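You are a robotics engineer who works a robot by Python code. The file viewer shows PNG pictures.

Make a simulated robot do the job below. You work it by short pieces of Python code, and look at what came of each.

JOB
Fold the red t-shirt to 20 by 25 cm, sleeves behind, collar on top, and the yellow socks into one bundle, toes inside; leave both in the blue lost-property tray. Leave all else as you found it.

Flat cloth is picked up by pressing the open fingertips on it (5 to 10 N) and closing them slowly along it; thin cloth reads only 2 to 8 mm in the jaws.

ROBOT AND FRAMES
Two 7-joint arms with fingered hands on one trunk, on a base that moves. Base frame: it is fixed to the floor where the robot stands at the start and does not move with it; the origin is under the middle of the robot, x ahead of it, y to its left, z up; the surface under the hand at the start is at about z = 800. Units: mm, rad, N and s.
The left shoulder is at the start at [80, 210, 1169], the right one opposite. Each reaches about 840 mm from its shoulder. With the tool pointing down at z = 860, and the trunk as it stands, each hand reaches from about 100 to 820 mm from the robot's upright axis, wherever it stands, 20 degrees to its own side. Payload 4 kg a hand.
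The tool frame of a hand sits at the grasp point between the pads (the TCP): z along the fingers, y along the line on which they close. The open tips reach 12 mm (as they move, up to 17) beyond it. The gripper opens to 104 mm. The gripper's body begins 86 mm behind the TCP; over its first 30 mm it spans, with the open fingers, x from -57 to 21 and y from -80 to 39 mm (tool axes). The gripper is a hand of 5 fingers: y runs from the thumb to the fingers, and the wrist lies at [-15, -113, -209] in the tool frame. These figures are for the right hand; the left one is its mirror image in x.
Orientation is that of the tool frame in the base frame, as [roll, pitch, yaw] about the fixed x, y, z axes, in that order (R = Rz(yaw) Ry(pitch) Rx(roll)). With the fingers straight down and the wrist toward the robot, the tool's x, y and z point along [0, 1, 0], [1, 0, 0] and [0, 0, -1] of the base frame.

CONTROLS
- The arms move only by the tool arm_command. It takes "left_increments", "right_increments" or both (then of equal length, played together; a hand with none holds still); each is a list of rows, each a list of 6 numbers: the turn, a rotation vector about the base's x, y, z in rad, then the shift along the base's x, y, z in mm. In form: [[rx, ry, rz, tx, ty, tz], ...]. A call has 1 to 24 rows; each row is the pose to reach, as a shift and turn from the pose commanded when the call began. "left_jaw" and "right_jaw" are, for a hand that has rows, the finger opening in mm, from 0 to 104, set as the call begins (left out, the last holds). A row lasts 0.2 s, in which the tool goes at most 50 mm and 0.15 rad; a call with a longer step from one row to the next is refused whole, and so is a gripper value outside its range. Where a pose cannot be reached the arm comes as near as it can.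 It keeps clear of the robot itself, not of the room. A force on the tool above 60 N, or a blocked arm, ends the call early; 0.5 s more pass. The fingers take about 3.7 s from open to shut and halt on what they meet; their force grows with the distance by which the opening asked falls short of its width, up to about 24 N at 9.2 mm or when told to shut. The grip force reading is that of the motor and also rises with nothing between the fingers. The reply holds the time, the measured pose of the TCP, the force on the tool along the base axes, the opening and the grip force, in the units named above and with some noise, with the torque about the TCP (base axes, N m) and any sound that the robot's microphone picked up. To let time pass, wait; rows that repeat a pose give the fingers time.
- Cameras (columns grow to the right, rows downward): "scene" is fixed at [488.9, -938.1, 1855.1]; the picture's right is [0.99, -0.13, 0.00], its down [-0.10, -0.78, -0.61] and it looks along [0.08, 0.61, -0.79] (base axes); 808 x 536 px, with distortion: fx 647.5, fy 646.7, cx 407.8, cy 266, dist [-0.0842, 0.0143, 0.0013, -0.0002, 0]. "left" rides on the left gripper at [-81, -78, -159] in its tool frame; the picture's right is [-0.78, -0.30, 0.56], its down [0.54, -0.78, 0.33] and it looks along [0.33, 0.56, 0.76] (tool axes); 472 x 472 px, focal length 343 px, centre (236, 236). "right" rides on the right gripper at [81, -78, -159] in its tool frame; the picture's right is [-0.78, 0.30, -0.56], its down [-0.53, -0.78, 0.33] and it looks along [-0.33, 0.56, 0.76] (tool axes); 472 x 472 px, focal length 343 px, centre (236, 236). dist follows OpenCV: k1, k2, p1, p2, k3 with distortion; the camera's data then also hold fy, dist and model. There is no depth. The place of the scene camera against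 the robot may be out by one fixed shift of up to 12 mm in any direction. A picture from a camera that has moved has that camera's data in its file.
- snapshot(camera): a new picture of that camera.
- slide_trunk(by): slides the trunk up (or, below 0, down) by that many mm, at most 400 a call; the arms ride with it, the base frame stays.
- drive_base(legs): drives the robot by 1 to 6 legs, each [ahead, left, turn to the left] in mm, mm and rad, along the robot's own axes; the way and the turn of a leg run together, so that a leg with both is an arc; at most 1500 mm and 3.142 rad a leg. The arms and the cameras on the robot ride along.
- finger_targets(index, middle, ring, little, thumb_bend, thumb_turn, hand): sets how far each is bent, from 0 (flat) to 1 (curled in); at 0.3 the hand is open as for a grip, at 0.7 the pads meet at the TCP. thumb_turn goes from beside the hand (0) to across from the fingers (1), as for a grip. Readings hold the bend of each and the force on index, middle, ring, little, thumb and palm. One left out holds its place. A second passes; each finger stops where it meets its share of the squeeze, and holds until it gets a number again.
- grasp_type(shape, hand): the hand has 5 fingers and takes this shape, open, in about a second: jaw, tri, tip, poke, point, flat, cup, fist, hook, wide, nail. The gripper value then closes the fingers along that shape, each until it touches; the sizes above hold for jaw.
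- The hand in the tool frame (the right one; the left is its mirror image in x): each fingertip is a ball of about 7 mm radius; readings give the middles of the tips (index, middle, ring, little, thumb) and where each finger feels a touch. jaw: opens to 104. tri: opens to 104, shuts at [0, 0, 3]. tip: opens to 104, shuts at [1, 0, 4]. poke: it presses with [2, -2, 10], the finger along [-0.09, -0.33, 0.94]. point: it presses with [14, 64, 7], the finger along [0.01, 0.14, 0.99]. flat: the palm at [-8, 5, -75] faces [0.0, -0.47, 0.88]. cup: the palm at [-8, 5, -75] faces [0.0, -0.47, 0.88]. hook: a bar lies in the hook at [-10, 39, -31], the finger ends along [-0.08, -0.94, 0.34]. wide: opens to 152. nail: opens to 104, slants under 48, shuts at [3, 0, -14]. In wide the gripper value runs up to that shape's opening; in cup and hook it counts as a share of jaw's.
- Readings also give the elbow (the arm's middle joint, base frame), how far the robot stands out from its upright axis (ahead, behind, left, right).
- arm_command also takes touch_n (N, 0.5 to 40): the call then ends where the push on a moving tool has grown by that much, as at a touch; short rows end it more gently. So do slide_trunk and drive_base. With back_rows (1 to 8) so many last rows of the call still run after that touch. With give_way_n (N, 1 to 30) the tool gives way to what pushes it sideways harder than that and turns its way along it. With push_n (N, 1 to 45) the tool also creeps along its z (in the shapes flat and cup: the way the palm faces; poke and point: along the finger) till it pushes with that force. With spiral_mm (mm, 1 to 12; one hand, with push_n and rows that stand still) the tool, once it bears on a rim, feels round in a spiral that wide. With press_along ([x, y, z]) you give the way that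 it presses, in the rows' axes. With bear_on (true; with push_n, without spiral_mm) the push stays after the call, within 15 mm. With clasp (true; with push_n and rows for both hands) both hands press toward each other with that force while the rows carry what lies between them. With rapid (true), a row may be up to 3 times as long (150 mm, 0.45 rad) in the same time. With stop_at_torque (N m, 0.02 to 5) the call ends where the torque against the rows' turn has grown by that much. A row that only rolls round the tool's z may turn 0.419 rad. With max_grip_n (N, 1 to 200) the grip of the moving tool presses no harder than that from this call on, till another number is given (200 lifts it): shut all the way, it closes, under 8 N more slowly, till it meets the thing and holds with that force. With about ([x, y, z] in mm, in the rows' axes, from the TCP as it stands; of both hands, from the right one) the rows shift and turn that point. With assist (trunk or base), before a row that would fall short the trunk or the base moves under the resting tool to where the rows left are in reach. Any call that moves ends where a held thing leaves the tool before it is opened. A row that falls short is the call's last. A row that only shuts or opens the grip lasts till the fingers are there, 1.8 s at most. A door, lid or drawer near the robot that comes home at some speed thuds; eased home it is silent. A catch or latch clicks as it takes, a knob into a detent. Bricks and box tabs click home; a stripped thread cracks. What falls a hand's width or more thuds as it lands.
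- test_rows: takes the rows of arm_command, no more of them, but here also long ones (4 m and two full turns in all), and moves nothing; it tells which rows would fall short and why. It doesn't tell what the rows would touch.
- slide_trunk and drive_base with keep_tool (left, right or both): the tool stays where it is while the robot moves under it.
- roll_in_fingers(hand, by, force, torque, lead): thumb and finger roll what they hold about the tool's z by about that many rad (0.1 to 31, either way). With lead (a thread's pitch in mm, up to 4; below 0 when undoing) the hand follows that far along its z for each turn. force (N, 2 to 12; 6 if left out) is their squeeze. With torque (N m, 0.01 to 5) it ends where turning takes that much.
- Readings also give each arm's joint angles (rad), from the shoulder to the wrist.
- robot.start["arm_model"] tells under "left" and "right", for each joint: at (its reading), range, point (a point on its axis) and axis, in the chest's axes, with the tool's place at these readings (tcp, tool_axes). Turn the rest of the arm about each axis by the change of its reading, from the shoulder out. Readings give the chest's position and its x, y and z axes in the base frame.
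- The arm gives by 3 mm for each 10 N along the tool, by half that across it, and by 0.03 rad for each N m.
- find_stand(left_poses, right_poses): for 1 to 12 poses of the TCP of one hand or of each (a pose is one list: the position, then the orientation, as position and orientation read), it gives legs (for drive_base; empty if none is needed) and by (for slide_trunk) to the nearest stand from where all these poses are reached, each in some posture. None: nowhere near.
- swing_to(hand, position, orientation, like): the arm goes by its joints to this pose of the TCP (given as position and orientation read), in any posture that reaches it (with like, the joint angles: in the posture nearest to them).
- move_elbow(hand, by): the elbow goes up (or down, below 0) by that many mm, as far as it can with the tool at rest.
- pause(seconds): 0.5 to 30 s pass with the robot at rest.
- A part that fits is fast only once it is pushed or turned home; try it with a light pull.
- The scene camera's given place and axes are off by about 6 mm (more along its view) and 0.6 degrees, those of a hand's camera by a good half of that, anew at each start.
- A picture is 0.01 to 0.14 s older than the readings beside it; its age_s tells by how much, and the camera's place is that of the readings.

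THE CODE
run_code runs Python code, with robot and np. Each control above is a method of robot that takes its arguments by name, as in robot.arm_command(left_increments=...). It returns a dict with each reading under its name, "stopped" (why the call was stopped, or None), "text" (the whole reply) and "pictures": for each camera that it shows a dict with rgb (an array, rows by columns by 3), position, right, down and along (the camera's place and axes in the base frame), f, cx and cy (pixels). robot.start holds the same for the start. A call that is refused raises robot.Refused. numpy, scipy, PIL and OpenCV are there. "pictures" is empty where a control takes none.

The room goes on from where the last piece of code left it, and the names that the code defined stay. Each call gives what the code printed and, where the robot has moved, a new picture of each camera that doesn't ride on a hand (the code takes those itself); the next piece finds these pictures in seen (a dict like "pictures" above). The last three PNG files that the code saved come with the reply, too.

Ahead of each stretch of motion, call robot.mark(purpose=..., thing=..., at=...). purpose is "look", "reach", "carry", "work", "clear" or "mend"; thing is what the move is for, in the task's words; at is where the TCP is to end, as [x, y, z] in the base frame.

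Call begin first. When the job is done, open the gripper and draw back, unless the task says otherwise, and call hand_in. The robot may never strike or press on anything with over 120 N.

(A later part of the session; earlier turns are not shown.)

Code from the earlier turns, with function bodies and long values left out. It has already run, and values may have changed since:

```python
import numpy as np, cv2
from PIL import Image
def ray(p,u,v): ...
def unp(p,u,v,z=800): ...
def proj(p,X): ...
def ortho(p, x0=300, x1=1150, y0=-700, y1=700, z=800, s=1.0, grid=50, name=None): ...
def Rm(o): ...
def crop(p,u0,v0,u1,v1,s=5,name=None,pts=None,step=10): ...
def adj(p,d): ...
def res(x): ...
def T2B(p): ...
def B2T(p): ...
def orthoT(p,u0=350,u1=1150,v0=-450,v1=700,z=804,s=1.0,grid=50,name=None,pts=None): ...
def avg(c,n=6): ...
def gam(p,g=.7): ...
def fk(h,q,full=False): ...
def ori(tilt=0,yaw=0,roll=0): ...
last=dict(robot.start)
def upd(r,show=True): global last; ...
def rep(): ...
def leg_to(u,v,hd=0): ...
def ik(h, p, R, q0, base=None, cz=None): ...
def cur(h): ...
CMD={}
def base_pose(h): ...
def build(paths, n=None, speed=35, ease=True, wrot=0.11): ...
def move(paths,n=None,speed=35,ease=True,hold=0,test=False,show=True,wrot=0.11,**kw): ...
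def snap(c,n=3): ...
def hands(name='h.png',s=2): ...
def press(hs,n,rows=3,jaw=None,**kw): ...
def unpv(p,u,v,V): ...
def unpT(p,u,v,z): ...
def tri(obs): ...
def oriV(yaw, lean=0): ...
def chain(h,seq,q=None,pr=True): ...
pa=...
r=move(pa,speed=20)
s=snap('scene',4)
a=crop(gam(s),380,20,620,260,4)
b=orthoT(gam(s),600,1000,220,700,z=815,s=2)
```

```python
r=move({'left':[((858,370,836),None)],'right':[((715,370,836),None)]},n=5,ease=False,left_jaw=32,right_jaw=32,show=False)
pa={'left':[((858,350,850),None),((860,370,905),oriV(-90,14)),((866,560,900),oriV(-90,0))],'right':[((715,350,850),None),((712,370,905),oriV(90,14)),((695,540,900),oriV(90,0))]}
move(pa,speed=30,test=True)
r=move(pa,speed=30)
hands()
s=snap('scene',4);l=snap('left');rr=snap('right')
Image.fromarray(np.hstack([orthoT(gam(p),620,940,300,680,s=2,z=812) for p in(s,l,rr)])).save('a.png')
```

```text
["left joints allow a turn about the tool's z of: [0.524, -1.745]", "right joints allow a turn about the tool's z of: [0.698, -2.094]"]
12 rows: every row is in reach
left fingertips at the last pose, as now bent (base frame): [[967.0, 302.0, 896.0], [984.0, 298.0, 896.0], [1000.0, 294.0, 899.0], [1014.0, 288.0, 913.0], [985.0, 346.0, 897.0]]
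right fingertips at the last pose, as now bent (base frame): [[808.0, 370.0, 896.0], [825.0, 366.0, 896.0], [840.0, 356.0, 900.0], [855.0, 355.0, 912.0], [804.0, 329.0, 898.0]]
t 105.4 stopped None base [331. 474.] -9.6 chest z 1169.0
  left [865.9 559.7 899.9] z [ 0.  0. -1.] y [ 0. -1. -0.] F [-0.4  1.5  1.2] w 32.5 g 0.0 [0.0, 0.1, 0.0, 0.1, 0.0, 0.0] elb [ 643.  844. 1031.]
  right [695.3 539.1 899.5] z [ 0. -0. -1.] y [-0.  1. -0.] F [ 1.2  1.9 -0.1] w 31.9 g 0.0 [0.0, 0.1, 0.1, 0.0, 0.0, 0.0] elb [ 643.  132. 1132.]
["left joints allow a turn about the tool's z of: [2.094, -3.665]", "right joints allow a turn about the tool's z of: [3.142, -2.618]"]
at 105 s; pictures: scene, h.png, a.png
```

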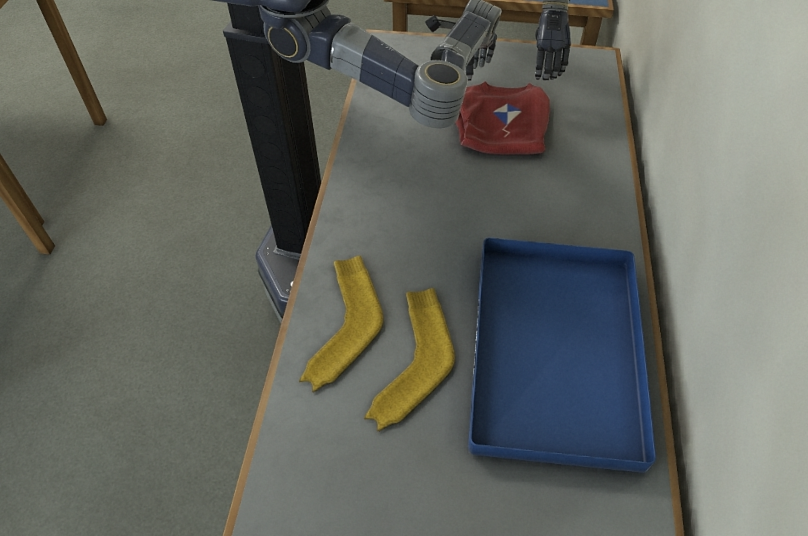

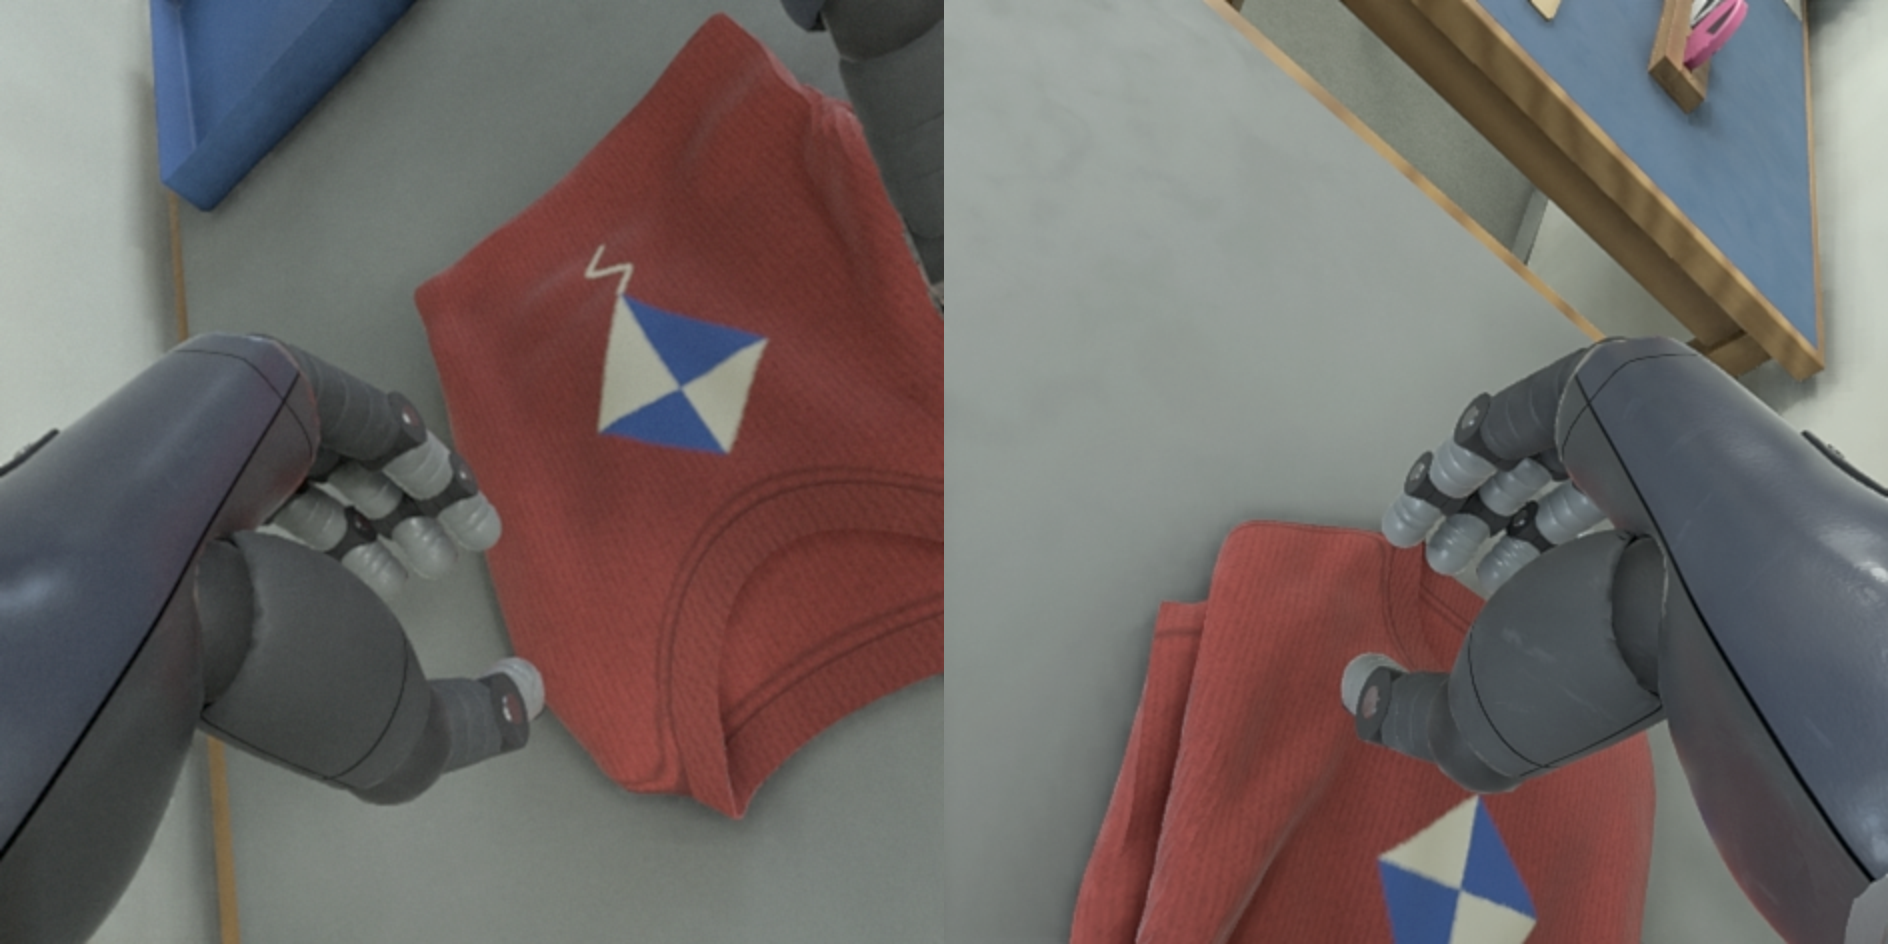

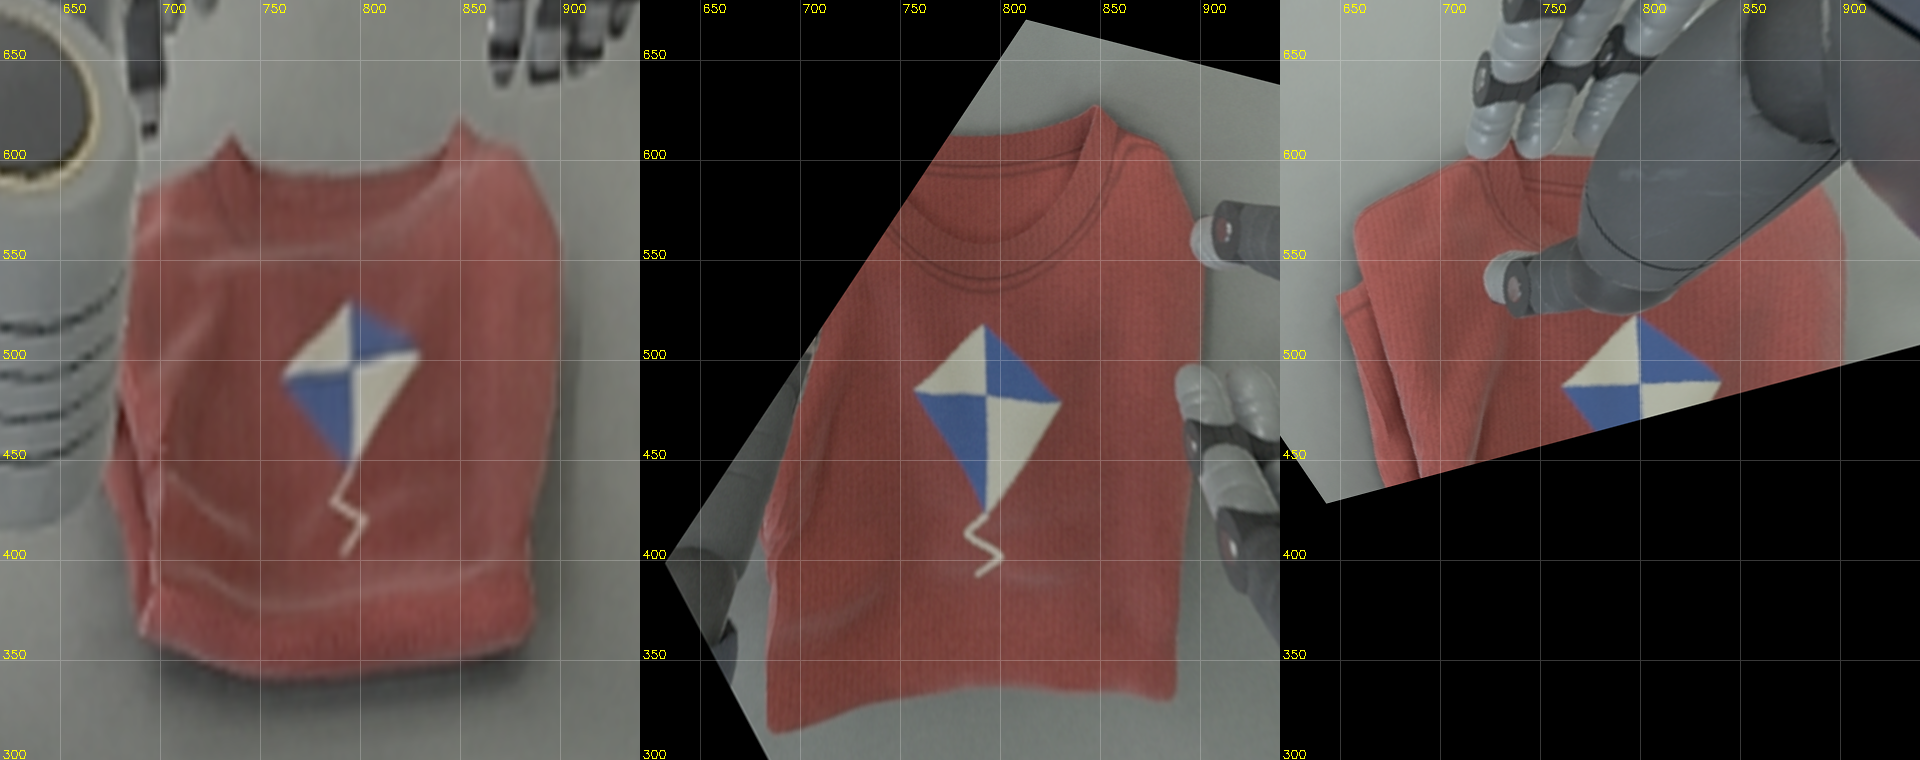

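```python
r=move({'left':[((872,579,835),None)],'right':[((695,567,835),None)]},n=5,show=False)
r=move({'left':[((872,579,810),None)],'right':[((695,567,810),None)]},n=6,ease=False,touch_n=6)
r=press(['left','right'],7,3)
hands('a.png')
r=press(['left','right'],7,7,jaw=0)
hands()
```

```text
["left joints allow a turn about the tool's z of: [1.92, -3.665]", "right joints allow a turn about the tool's z of: [3.316, -2.443]"]
t 108.6 stopped stopped in row 6 (left hand): the force on the tool changed by as much as was asked; the commanded pose now lies on the row's line, as far along as the tool got base [331. 474.] -9.6 chest z 1168.3
  left [872.1 578.2 820.1] z [ 0.  0. -1.] y [ 0. -1. -0.] F [-1.6  0.7  3.1] w 33.0 g 0.1 [0.0, 0.0, 0.0, 0.0, 0.0, 0.1] elb [ 624.  839. 1001.]
  right [695.1 566.7 820. ] z [ 0. -0. -1.] y [-0.  1. -0.] F [-0.2 -0.1  1.2] w 29.7 g 0.0 [0.0, 0.1, 0.0, 0.0, 0.1, 0.1] elb [ 647.  165. 1089.]
["left joints allow a turn about the tool's z of: [1.92, -2.618]", "right joints allow a turn about the tool's z of: [3.316, -2.443]", "stopped in row 6 (left hand): the force on the tool changed by as much as was asked; the commanded pose now lies on the row's line, as far along as the tool got"]
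t 109.7 stopped None base [331. 474.] -9.6 chest z 1168.4
  left [871.9 578.6 819.5] z [ 0. -0. -1.] y [ 0. -1.  0.] F [ 1.  -1.   6.6] w 31.9 g 0.1 [0.0, 0.0, 0.0, 0.0, 0.0, 0.0] elb [ 623.  839. 1000.]
  right [695.4 566.2 817.8] z [ 0. -0. -1.] y [-0.  1. -0.] F [-1.9 -1.2  5.8] w 32.8 g 0.0 [0.1, 0.0, 0.0, 0.1, 0.0, 0.0] elb [ 646.  165. 1088.]
[]
t 113.4 stopped None base [331. 474.] -9.6 chest z 1168.3
  left [871.5 578.6 816.7] z [ 0.  0. -1.] y [ 0. -1. -0.] F [0.3 1.6 7.6] w 0.0 g 24.5 [0.0, 0.1, 0.1, 0.0, 0.0, 0.1] elb [623. 839. 999.]
  right [694.7 566.2 816.4] z [ 0.  0. -1.] y [-0.  1.  0.] F [-0.4 -1.1  6.8] w 0.0 g 23.5 [0.0, 0.0, 0.0, 0.0, 0.1, 0.1] elb [ 646.  164. 1086.]
[]
at 113 s; pictures: scene, a.png, h.png
```

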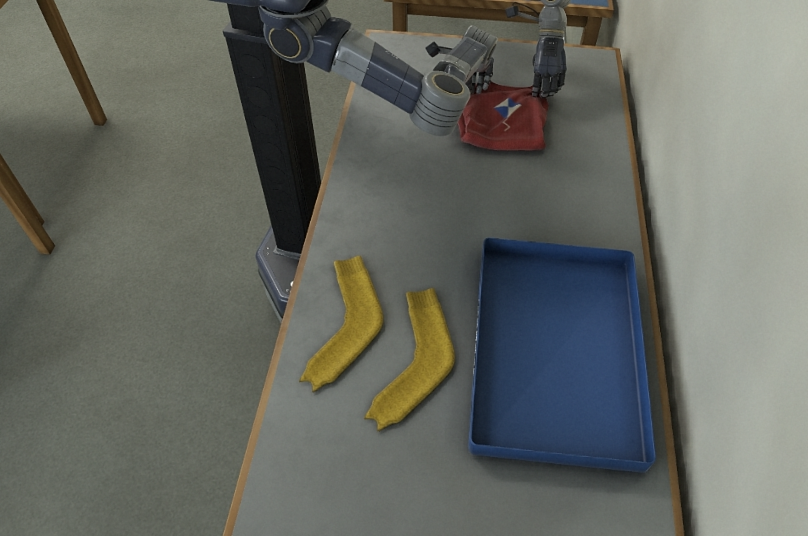

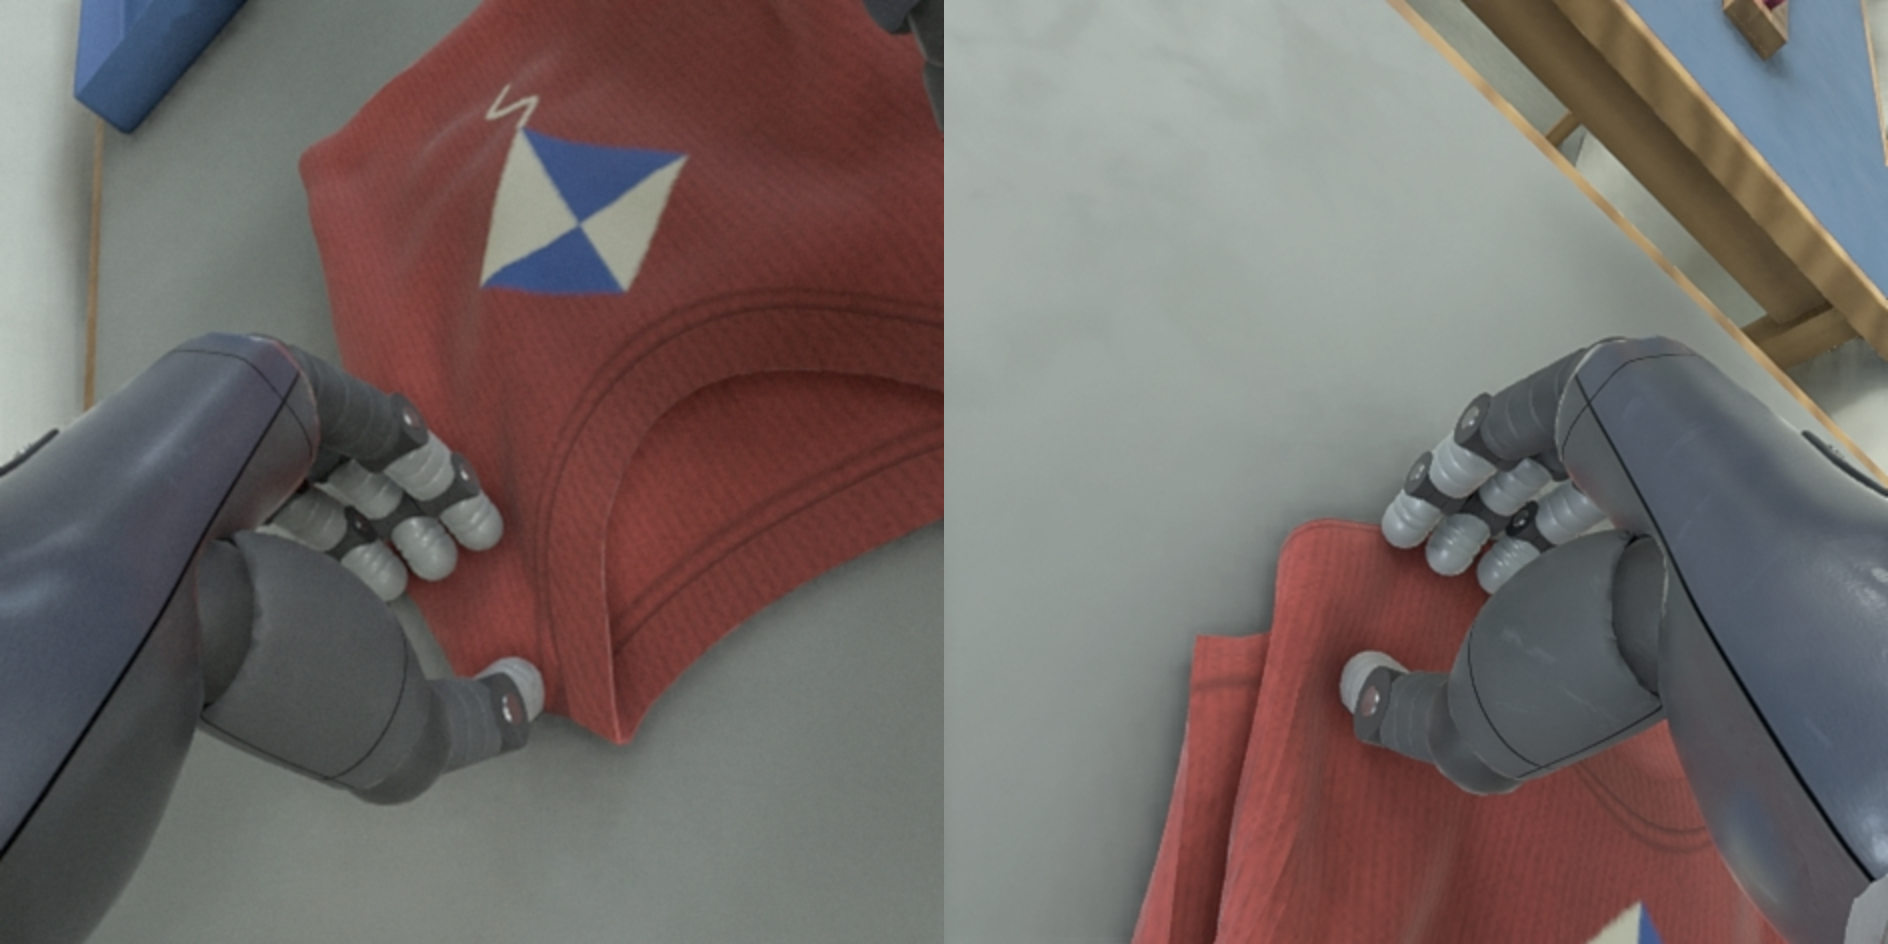

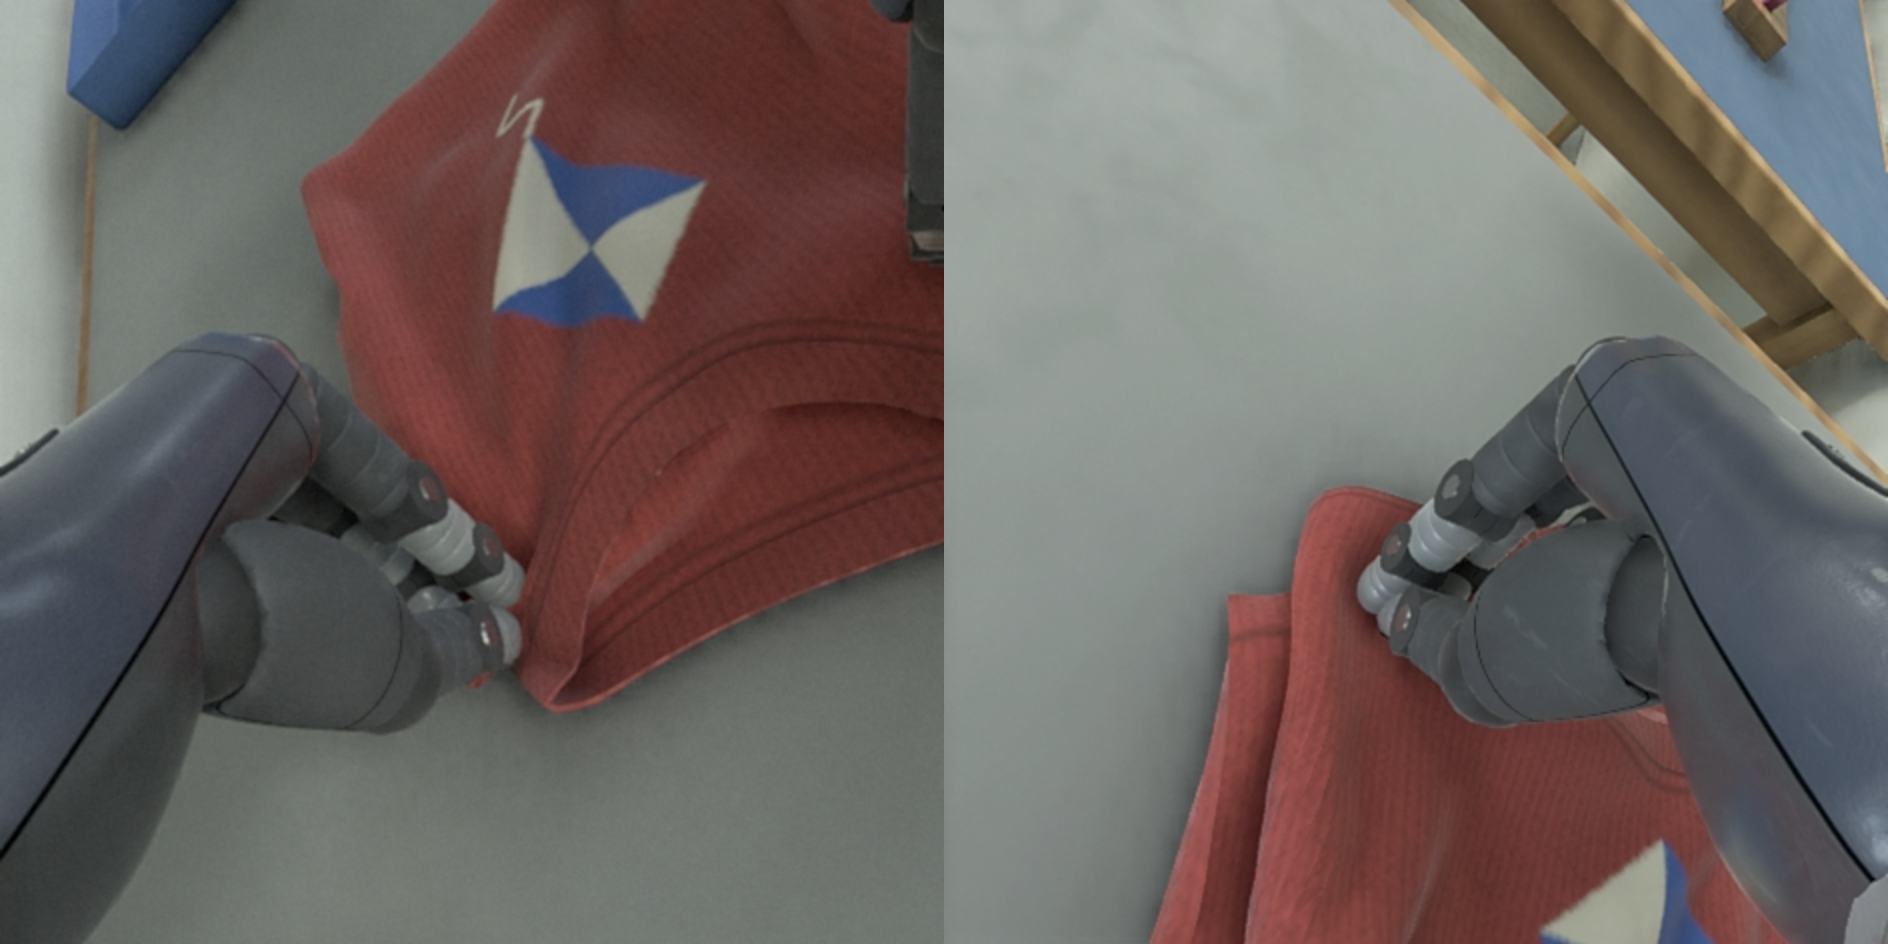

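```python
r=move({'left':[((872,586,845),oriV(-90,-8))],'right':[((697,575,845),oriV(90,-7))]},n=4,ease=False,show=False)
r=move({'left':[((872,590,842),None)],'right':[((697,580,842),None)]},n=5,ease=False,left_jaw=36,right_jaw=36)
hands()
s=snap('scene',4);l=snap('left');rr=snap('right')
Image.fromarray(np.hstack([orthoT(gam(p),620,940,380,680,s=2,z=808) for p in(s,l,rr)])).save('a.png')
```

```text
["left joints allow a turn about the tool's z of: [1.92, -2.618]", "right joints allow a turn about the tool's z of: [3.491, -1.92]"]
t 116.3 stopped None base [331. 474.] -9.6 chest z 1168.3
  left [872.3 590.5 839.9] z [-0.   -0.14 -0.99] y [-0.   -0.99  0.14] F [-2.3  1.5 -0.6] w 36.1 g 0.0 [0.0, 0.0, 0.0, 0.0, 0.0, 0.0] elb [609. 845. 992.]
  right [697.8 580.9 840.1] z [ 0.   -0.12 -0.99] y [ 0.    0.99 -0.12] F [-0.4  0.4  0.8] w 33.9 g 0.1 [0.1, 0.0, 0.0, 0.0, 0.0, 0.0] elb [ 662.  200. 1115.]
["left joints allow a turn about the tool's z of: [1.92, -3.84]", "right joints allow a turn about the tool's z of: [3.316, -1.745]"]
at 116 s; pictures: scene, h.png, a.png
```

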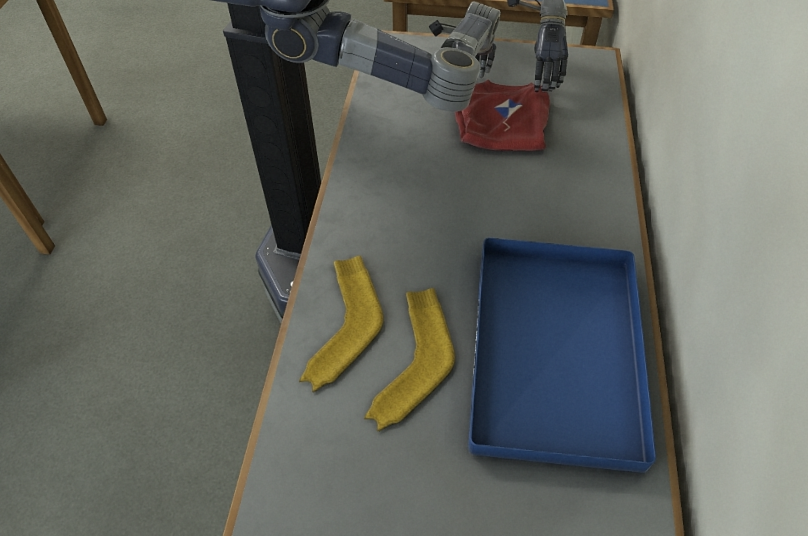

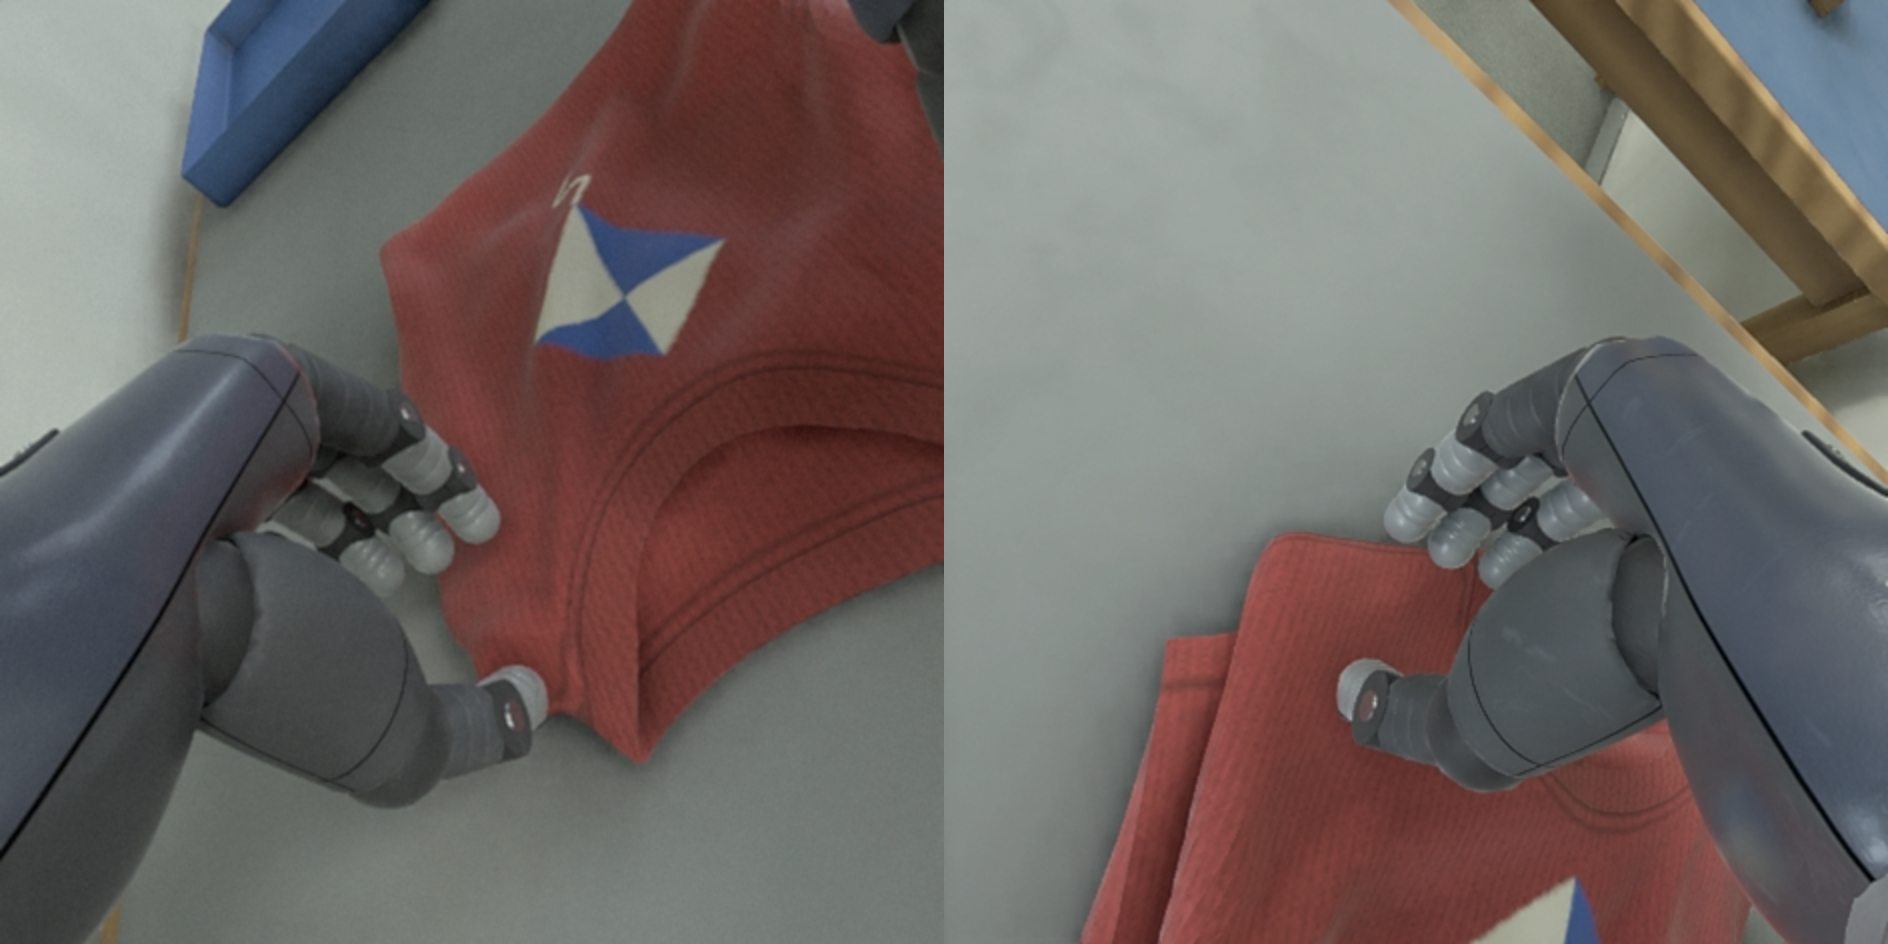

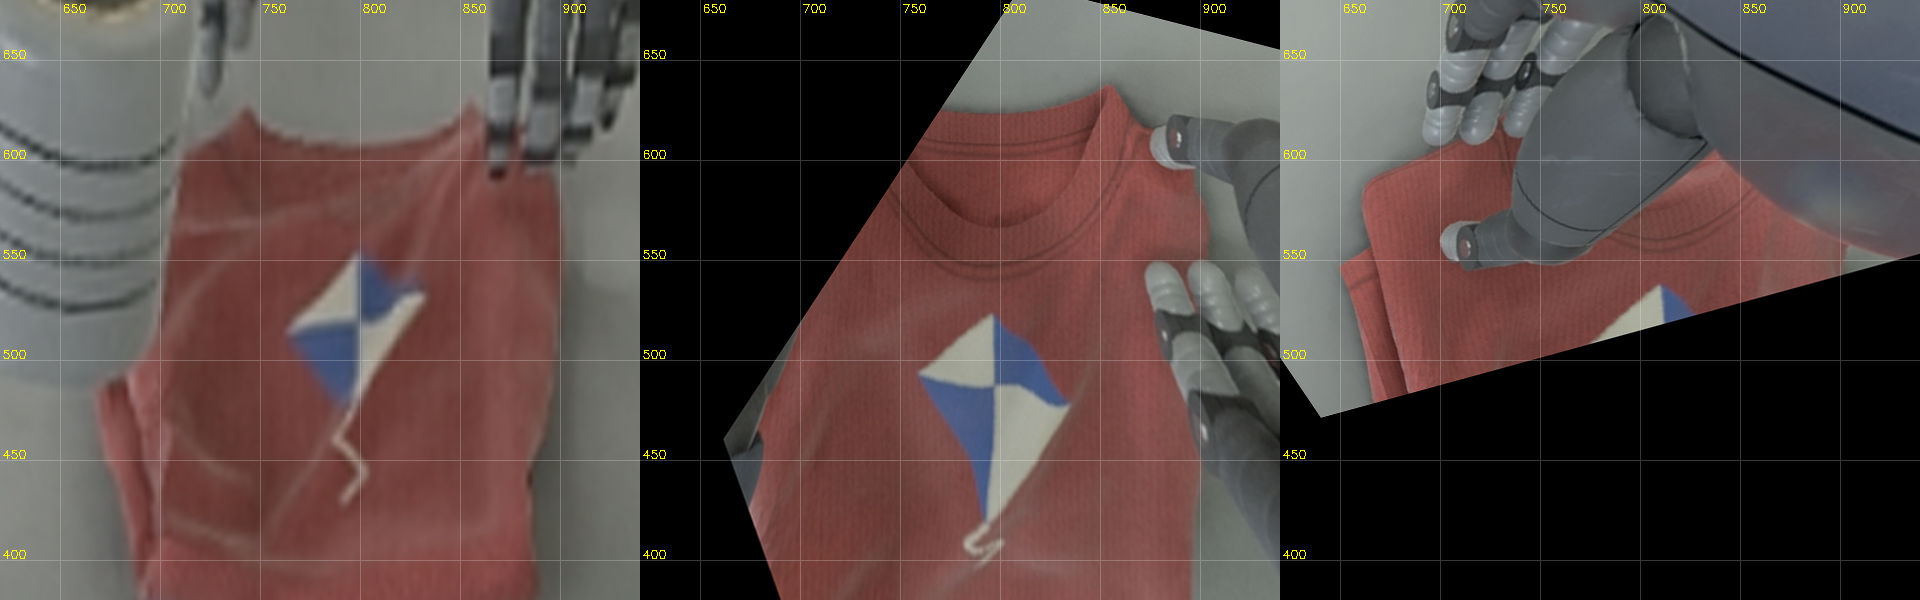

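```python
r=move({'left':[((876,596,826),oriV(-90,-9))],'right':[((696,588,826),oriV(90,-8))]},n=3,ease=False,show=False)
r=move({'left':[((876,596,810),None)],'right':[((696,588,810),None)]},n=5,ease=False,touch_n=6)
r=press(['left','right'],8,3)
print(last['left_wrist_torque'],last['right_wrist_torque'])
hands('a.png')
r=press(['left','right'],8,7,jaw=0)
print(last['left_fingertips'],last['right_fingertips'])
hands()
```

```text
["left joints allow a turn about the tool's z of: [1.745, -2.793]", "right joints allow a turn about the tool's z of: [2.967, -1.571]"]
t 118.7 stopped stopped in row 5 (right hand): the force on the tool changed by as much as was asked; the commanded pose now lies on the row's line, as far along as the tool got base [331. 474.] -9.6 chest z 1167.8
  left [876.3 596.1 816.6] z [-0.   -0.16 -0.99] y [-0.   -0.99  0.16] F [-1.   3.4  2.6] w 37.2 g 0.1 [0.0, 0.0, 0.0, 0.0, 0.5, 0.0] elb [606. 840. 982.]
  right [696.6 588.7 816.1] z [ 0.   -0.14 -0.99] y [-0.    0.99 -0.14] F [-0.2  0.3  2.6] w 38.4 g 0.0 [0.0, 0.0, 0.1, 0.0, 0.1, 0.0] elb [ 662.  215. 1105.]
["left joints allow a turn about the tool's z of: [1.745, -4.014]", "right joints allow a turn about the tool's z of: [2.967, -1.571]", "stopped in row 5 (right hand): the force on the tool changed by as much as was asked; the commanded pose now lies on the row's line, as far along as the tool got"]
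t 119.8 stopped None base [331. 474.] -9.6 chest z 1167.9
  left [876.4 596.2 816.3] z [ 0.   -0.16 -0.99] y [ 0.   -0.99  0.16] F [-1.5  4.6  7.9] w 35.8 g 0.0 [0.0, 0.0, 0.1, 0.0, 5.5, 0.1] elb [606. 839. 983.]
  right [696.4 589.6 815.1] z [ 0.   -0.13 -0.99] y [-0.    0.99 -0.13] F [-0.6  1.7  7.7] w 28.3 g 0.8 [5.6, 0.0, 0.0, 0.1, 0.0, 0.0] elb [ 662.  214. 1103.]
[]
[-0.2, -0.03, 0.23] [0.11, -0.06, 0.11]
t 121.1 stopped stopped in row 1 (right hand): the held thing left the tool; the commanded pose is now the measured one base [331. 474.] -9.6 chest z 1167.8
  left [876.3 596.3 816.2] z [-0.   -0.16 -0.99] y [-0.   -0.99  0.16] F [-0.4  0.8  0.9] w 5.6 g 0.0 [0.1, 0.0, 0.0, 0.0, 0.0, 0.1] elb [605. 839. 982.]
  right [696.4 587.6 813.3] z [ 0.   -0.14 -0.99] y [-0.    0.99 -0.14] F [-1.5  1.1  6. ] w 1.7 g 0.0 [3.4, 0.0, 0.0, 0.0, 0.1, 0.1] elb [ 662.  214. 1103.]
['stopped in row 1 (right hand): the held thing left the tool; the commanded pose is now the measured one']
[[-6.1, 9.6, 4.5], [10.5, 9.5, 3.8], [28.4, 5.8, 1.3], [42.3, 9.1, -12.0], [-0.2, -13.4, 2.7]] [[6.3, 9.0, 3.7], [-11.6, 6.8, 3.7], [-28.2, 6.2, 0.4], [-43.1, 6.3, -11.7], [0.7, -5.8, 3.3]]
at 122 s; pictures: scene, a.png, h.png
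```

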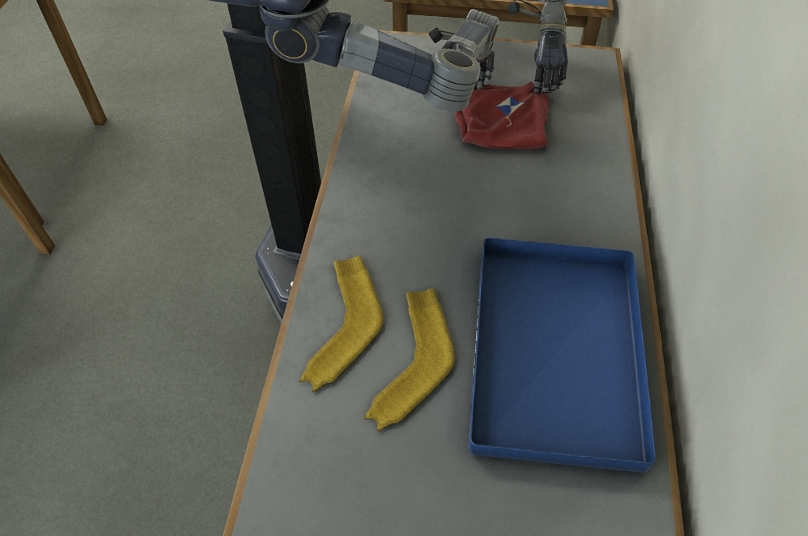

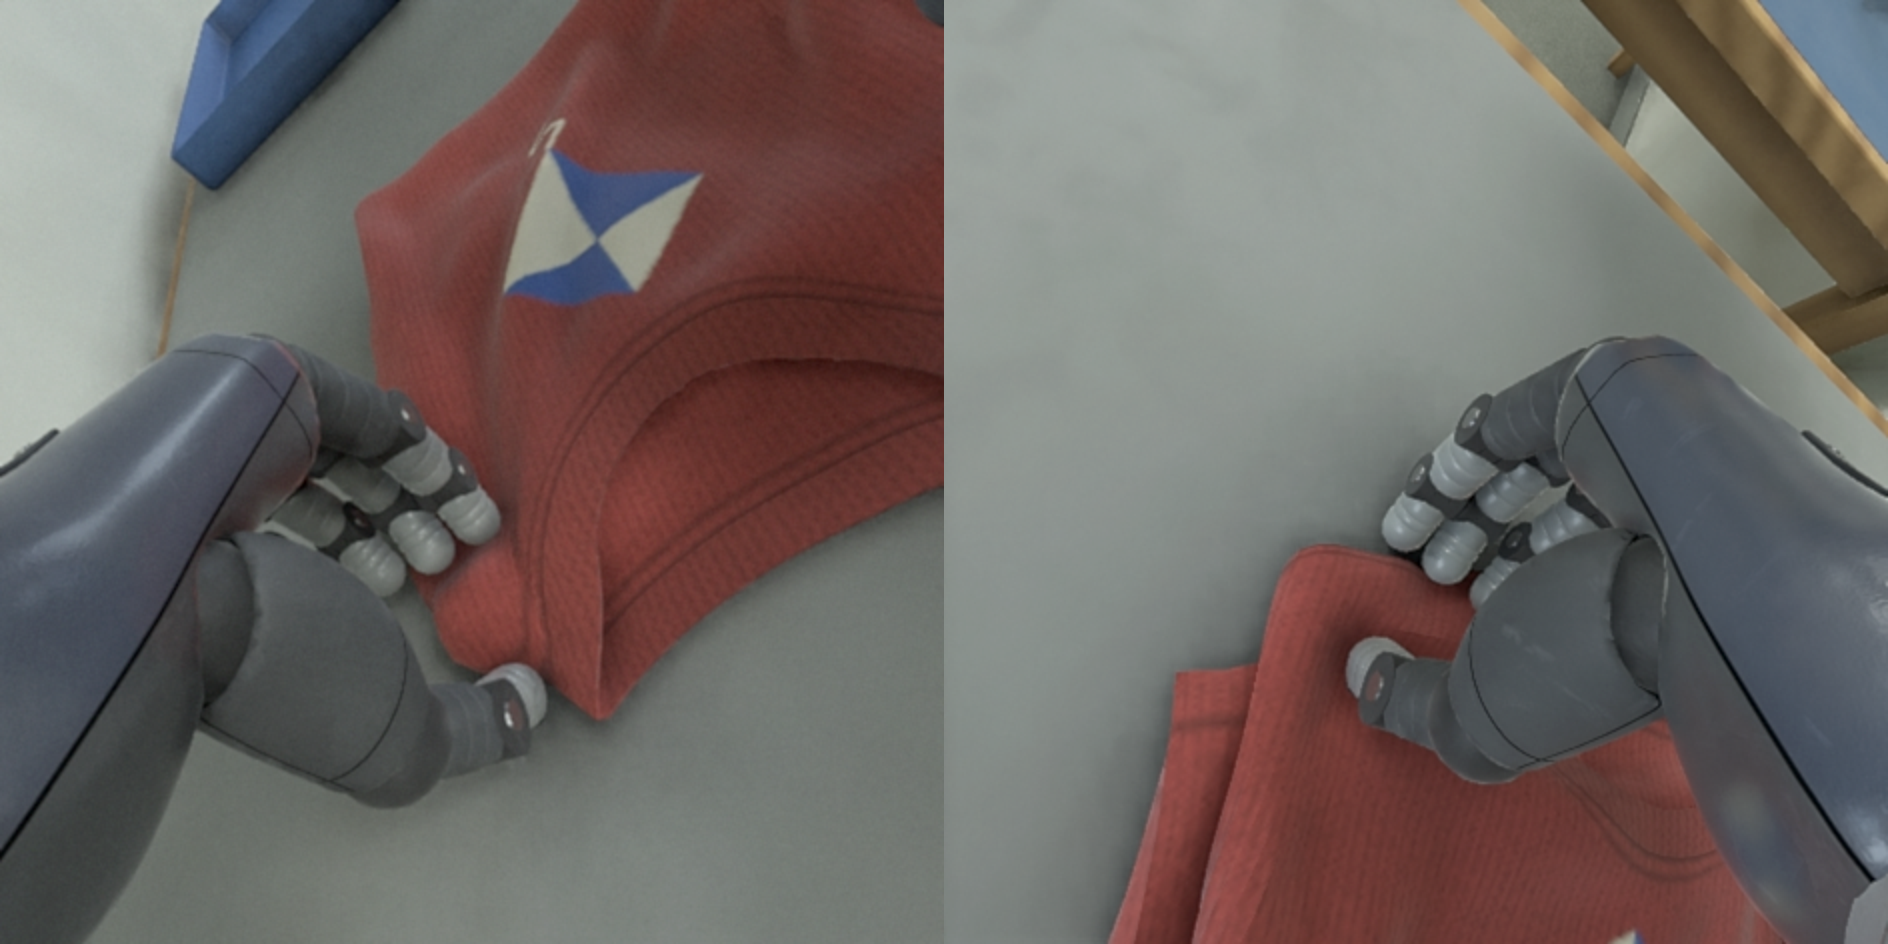

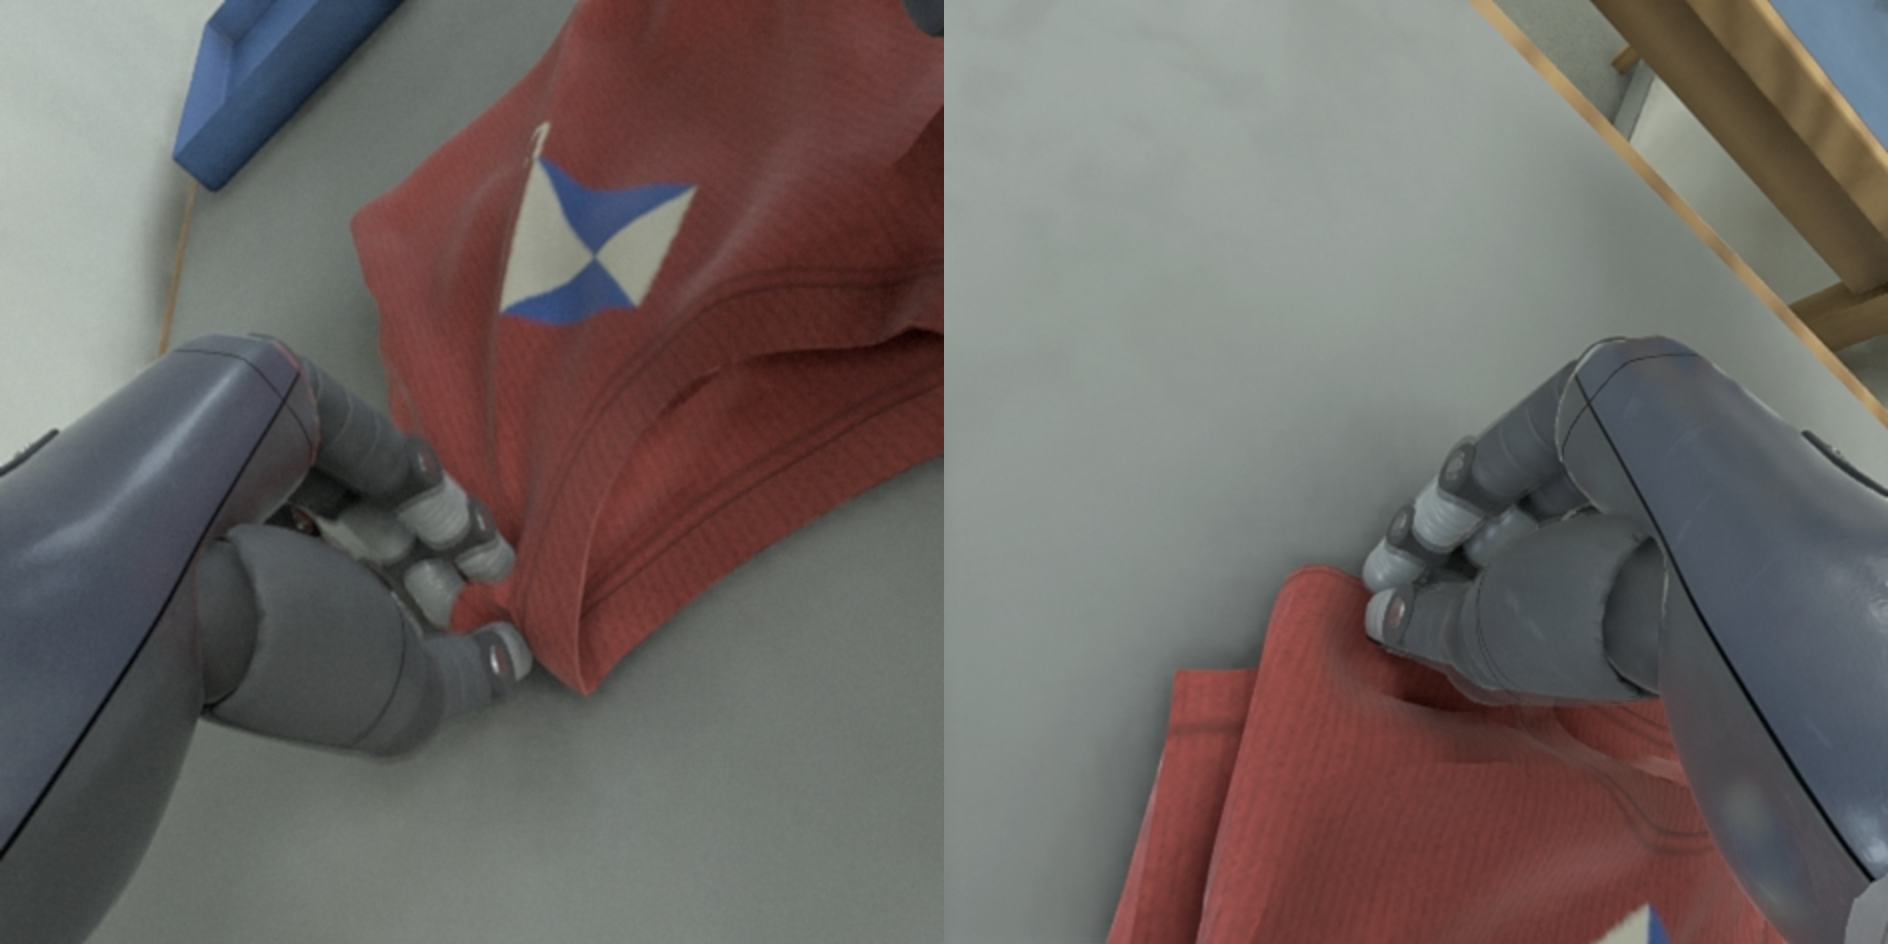

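```python
r=press(['left'],5,4,jaw=0)
r=move({'left':[((876,585,860),None)],'right':[((690,585,865),oriV(90,-4))]},n=6,right_jaw=40)
hands()
s=snap('scene',4)
crop(gam(s),420,40,600,200,6,'a.png')
```

```text
t 123.2 stopped None base [331. 474.] -9.6 chest z 1167.9
  left [876.2 596.  814.9] z [ 0.   -0.16 -0.99] y [-0.   -0.99  0.16] F [-1.9  3.6  5.9] w 0.0 g 24.0 [0.1, 0.0, 0.1, 0.1, 0.0, 0.0] elb [605. 839. 982.]
  right [695.9 588.  813.3] z [ 0.   -0.14 -0.99] y [-0.    0.99 -0.14] F [-0.4  0.9  4.7] w 0.0 g 24.6 [0.1, 0.1, 0.0, 0.1, 0.1, 0.0] elb [ 662.  215. 1103.]
[]
t 125.0 stopped None base [331. 474.] -9.6 chest z 1168.0
  left [876.3 584.5 858.8] z [-0.   -0.16 -0.99] y [-0.   -0.99  0.16] F [-0.9  2.9  0.3] w 0.0 g 23.6 [0.0, 0.0, 0.1, 0.0, 0.1, 0.0] elb [615. 842. 994.]
  right [690.8 584.8 863. ] z [ 0.   -0.07 -1.  ] y [ 0.    1.   -0.07] F [ 0.2  0.5 -1.6] w 38.1 g 0.1 [0.0, 0.0, 0.1, 0.1, 0.1, 0.1] elb [ 661.  191. 1121.]
["left joints allow a turn about the tool's z of: [1.92, -2.618]", "right joints allow a turn about the tool's z of: [3.316, -2.443]"]
at 125 s; pictures: scene, h.png, a.png
```

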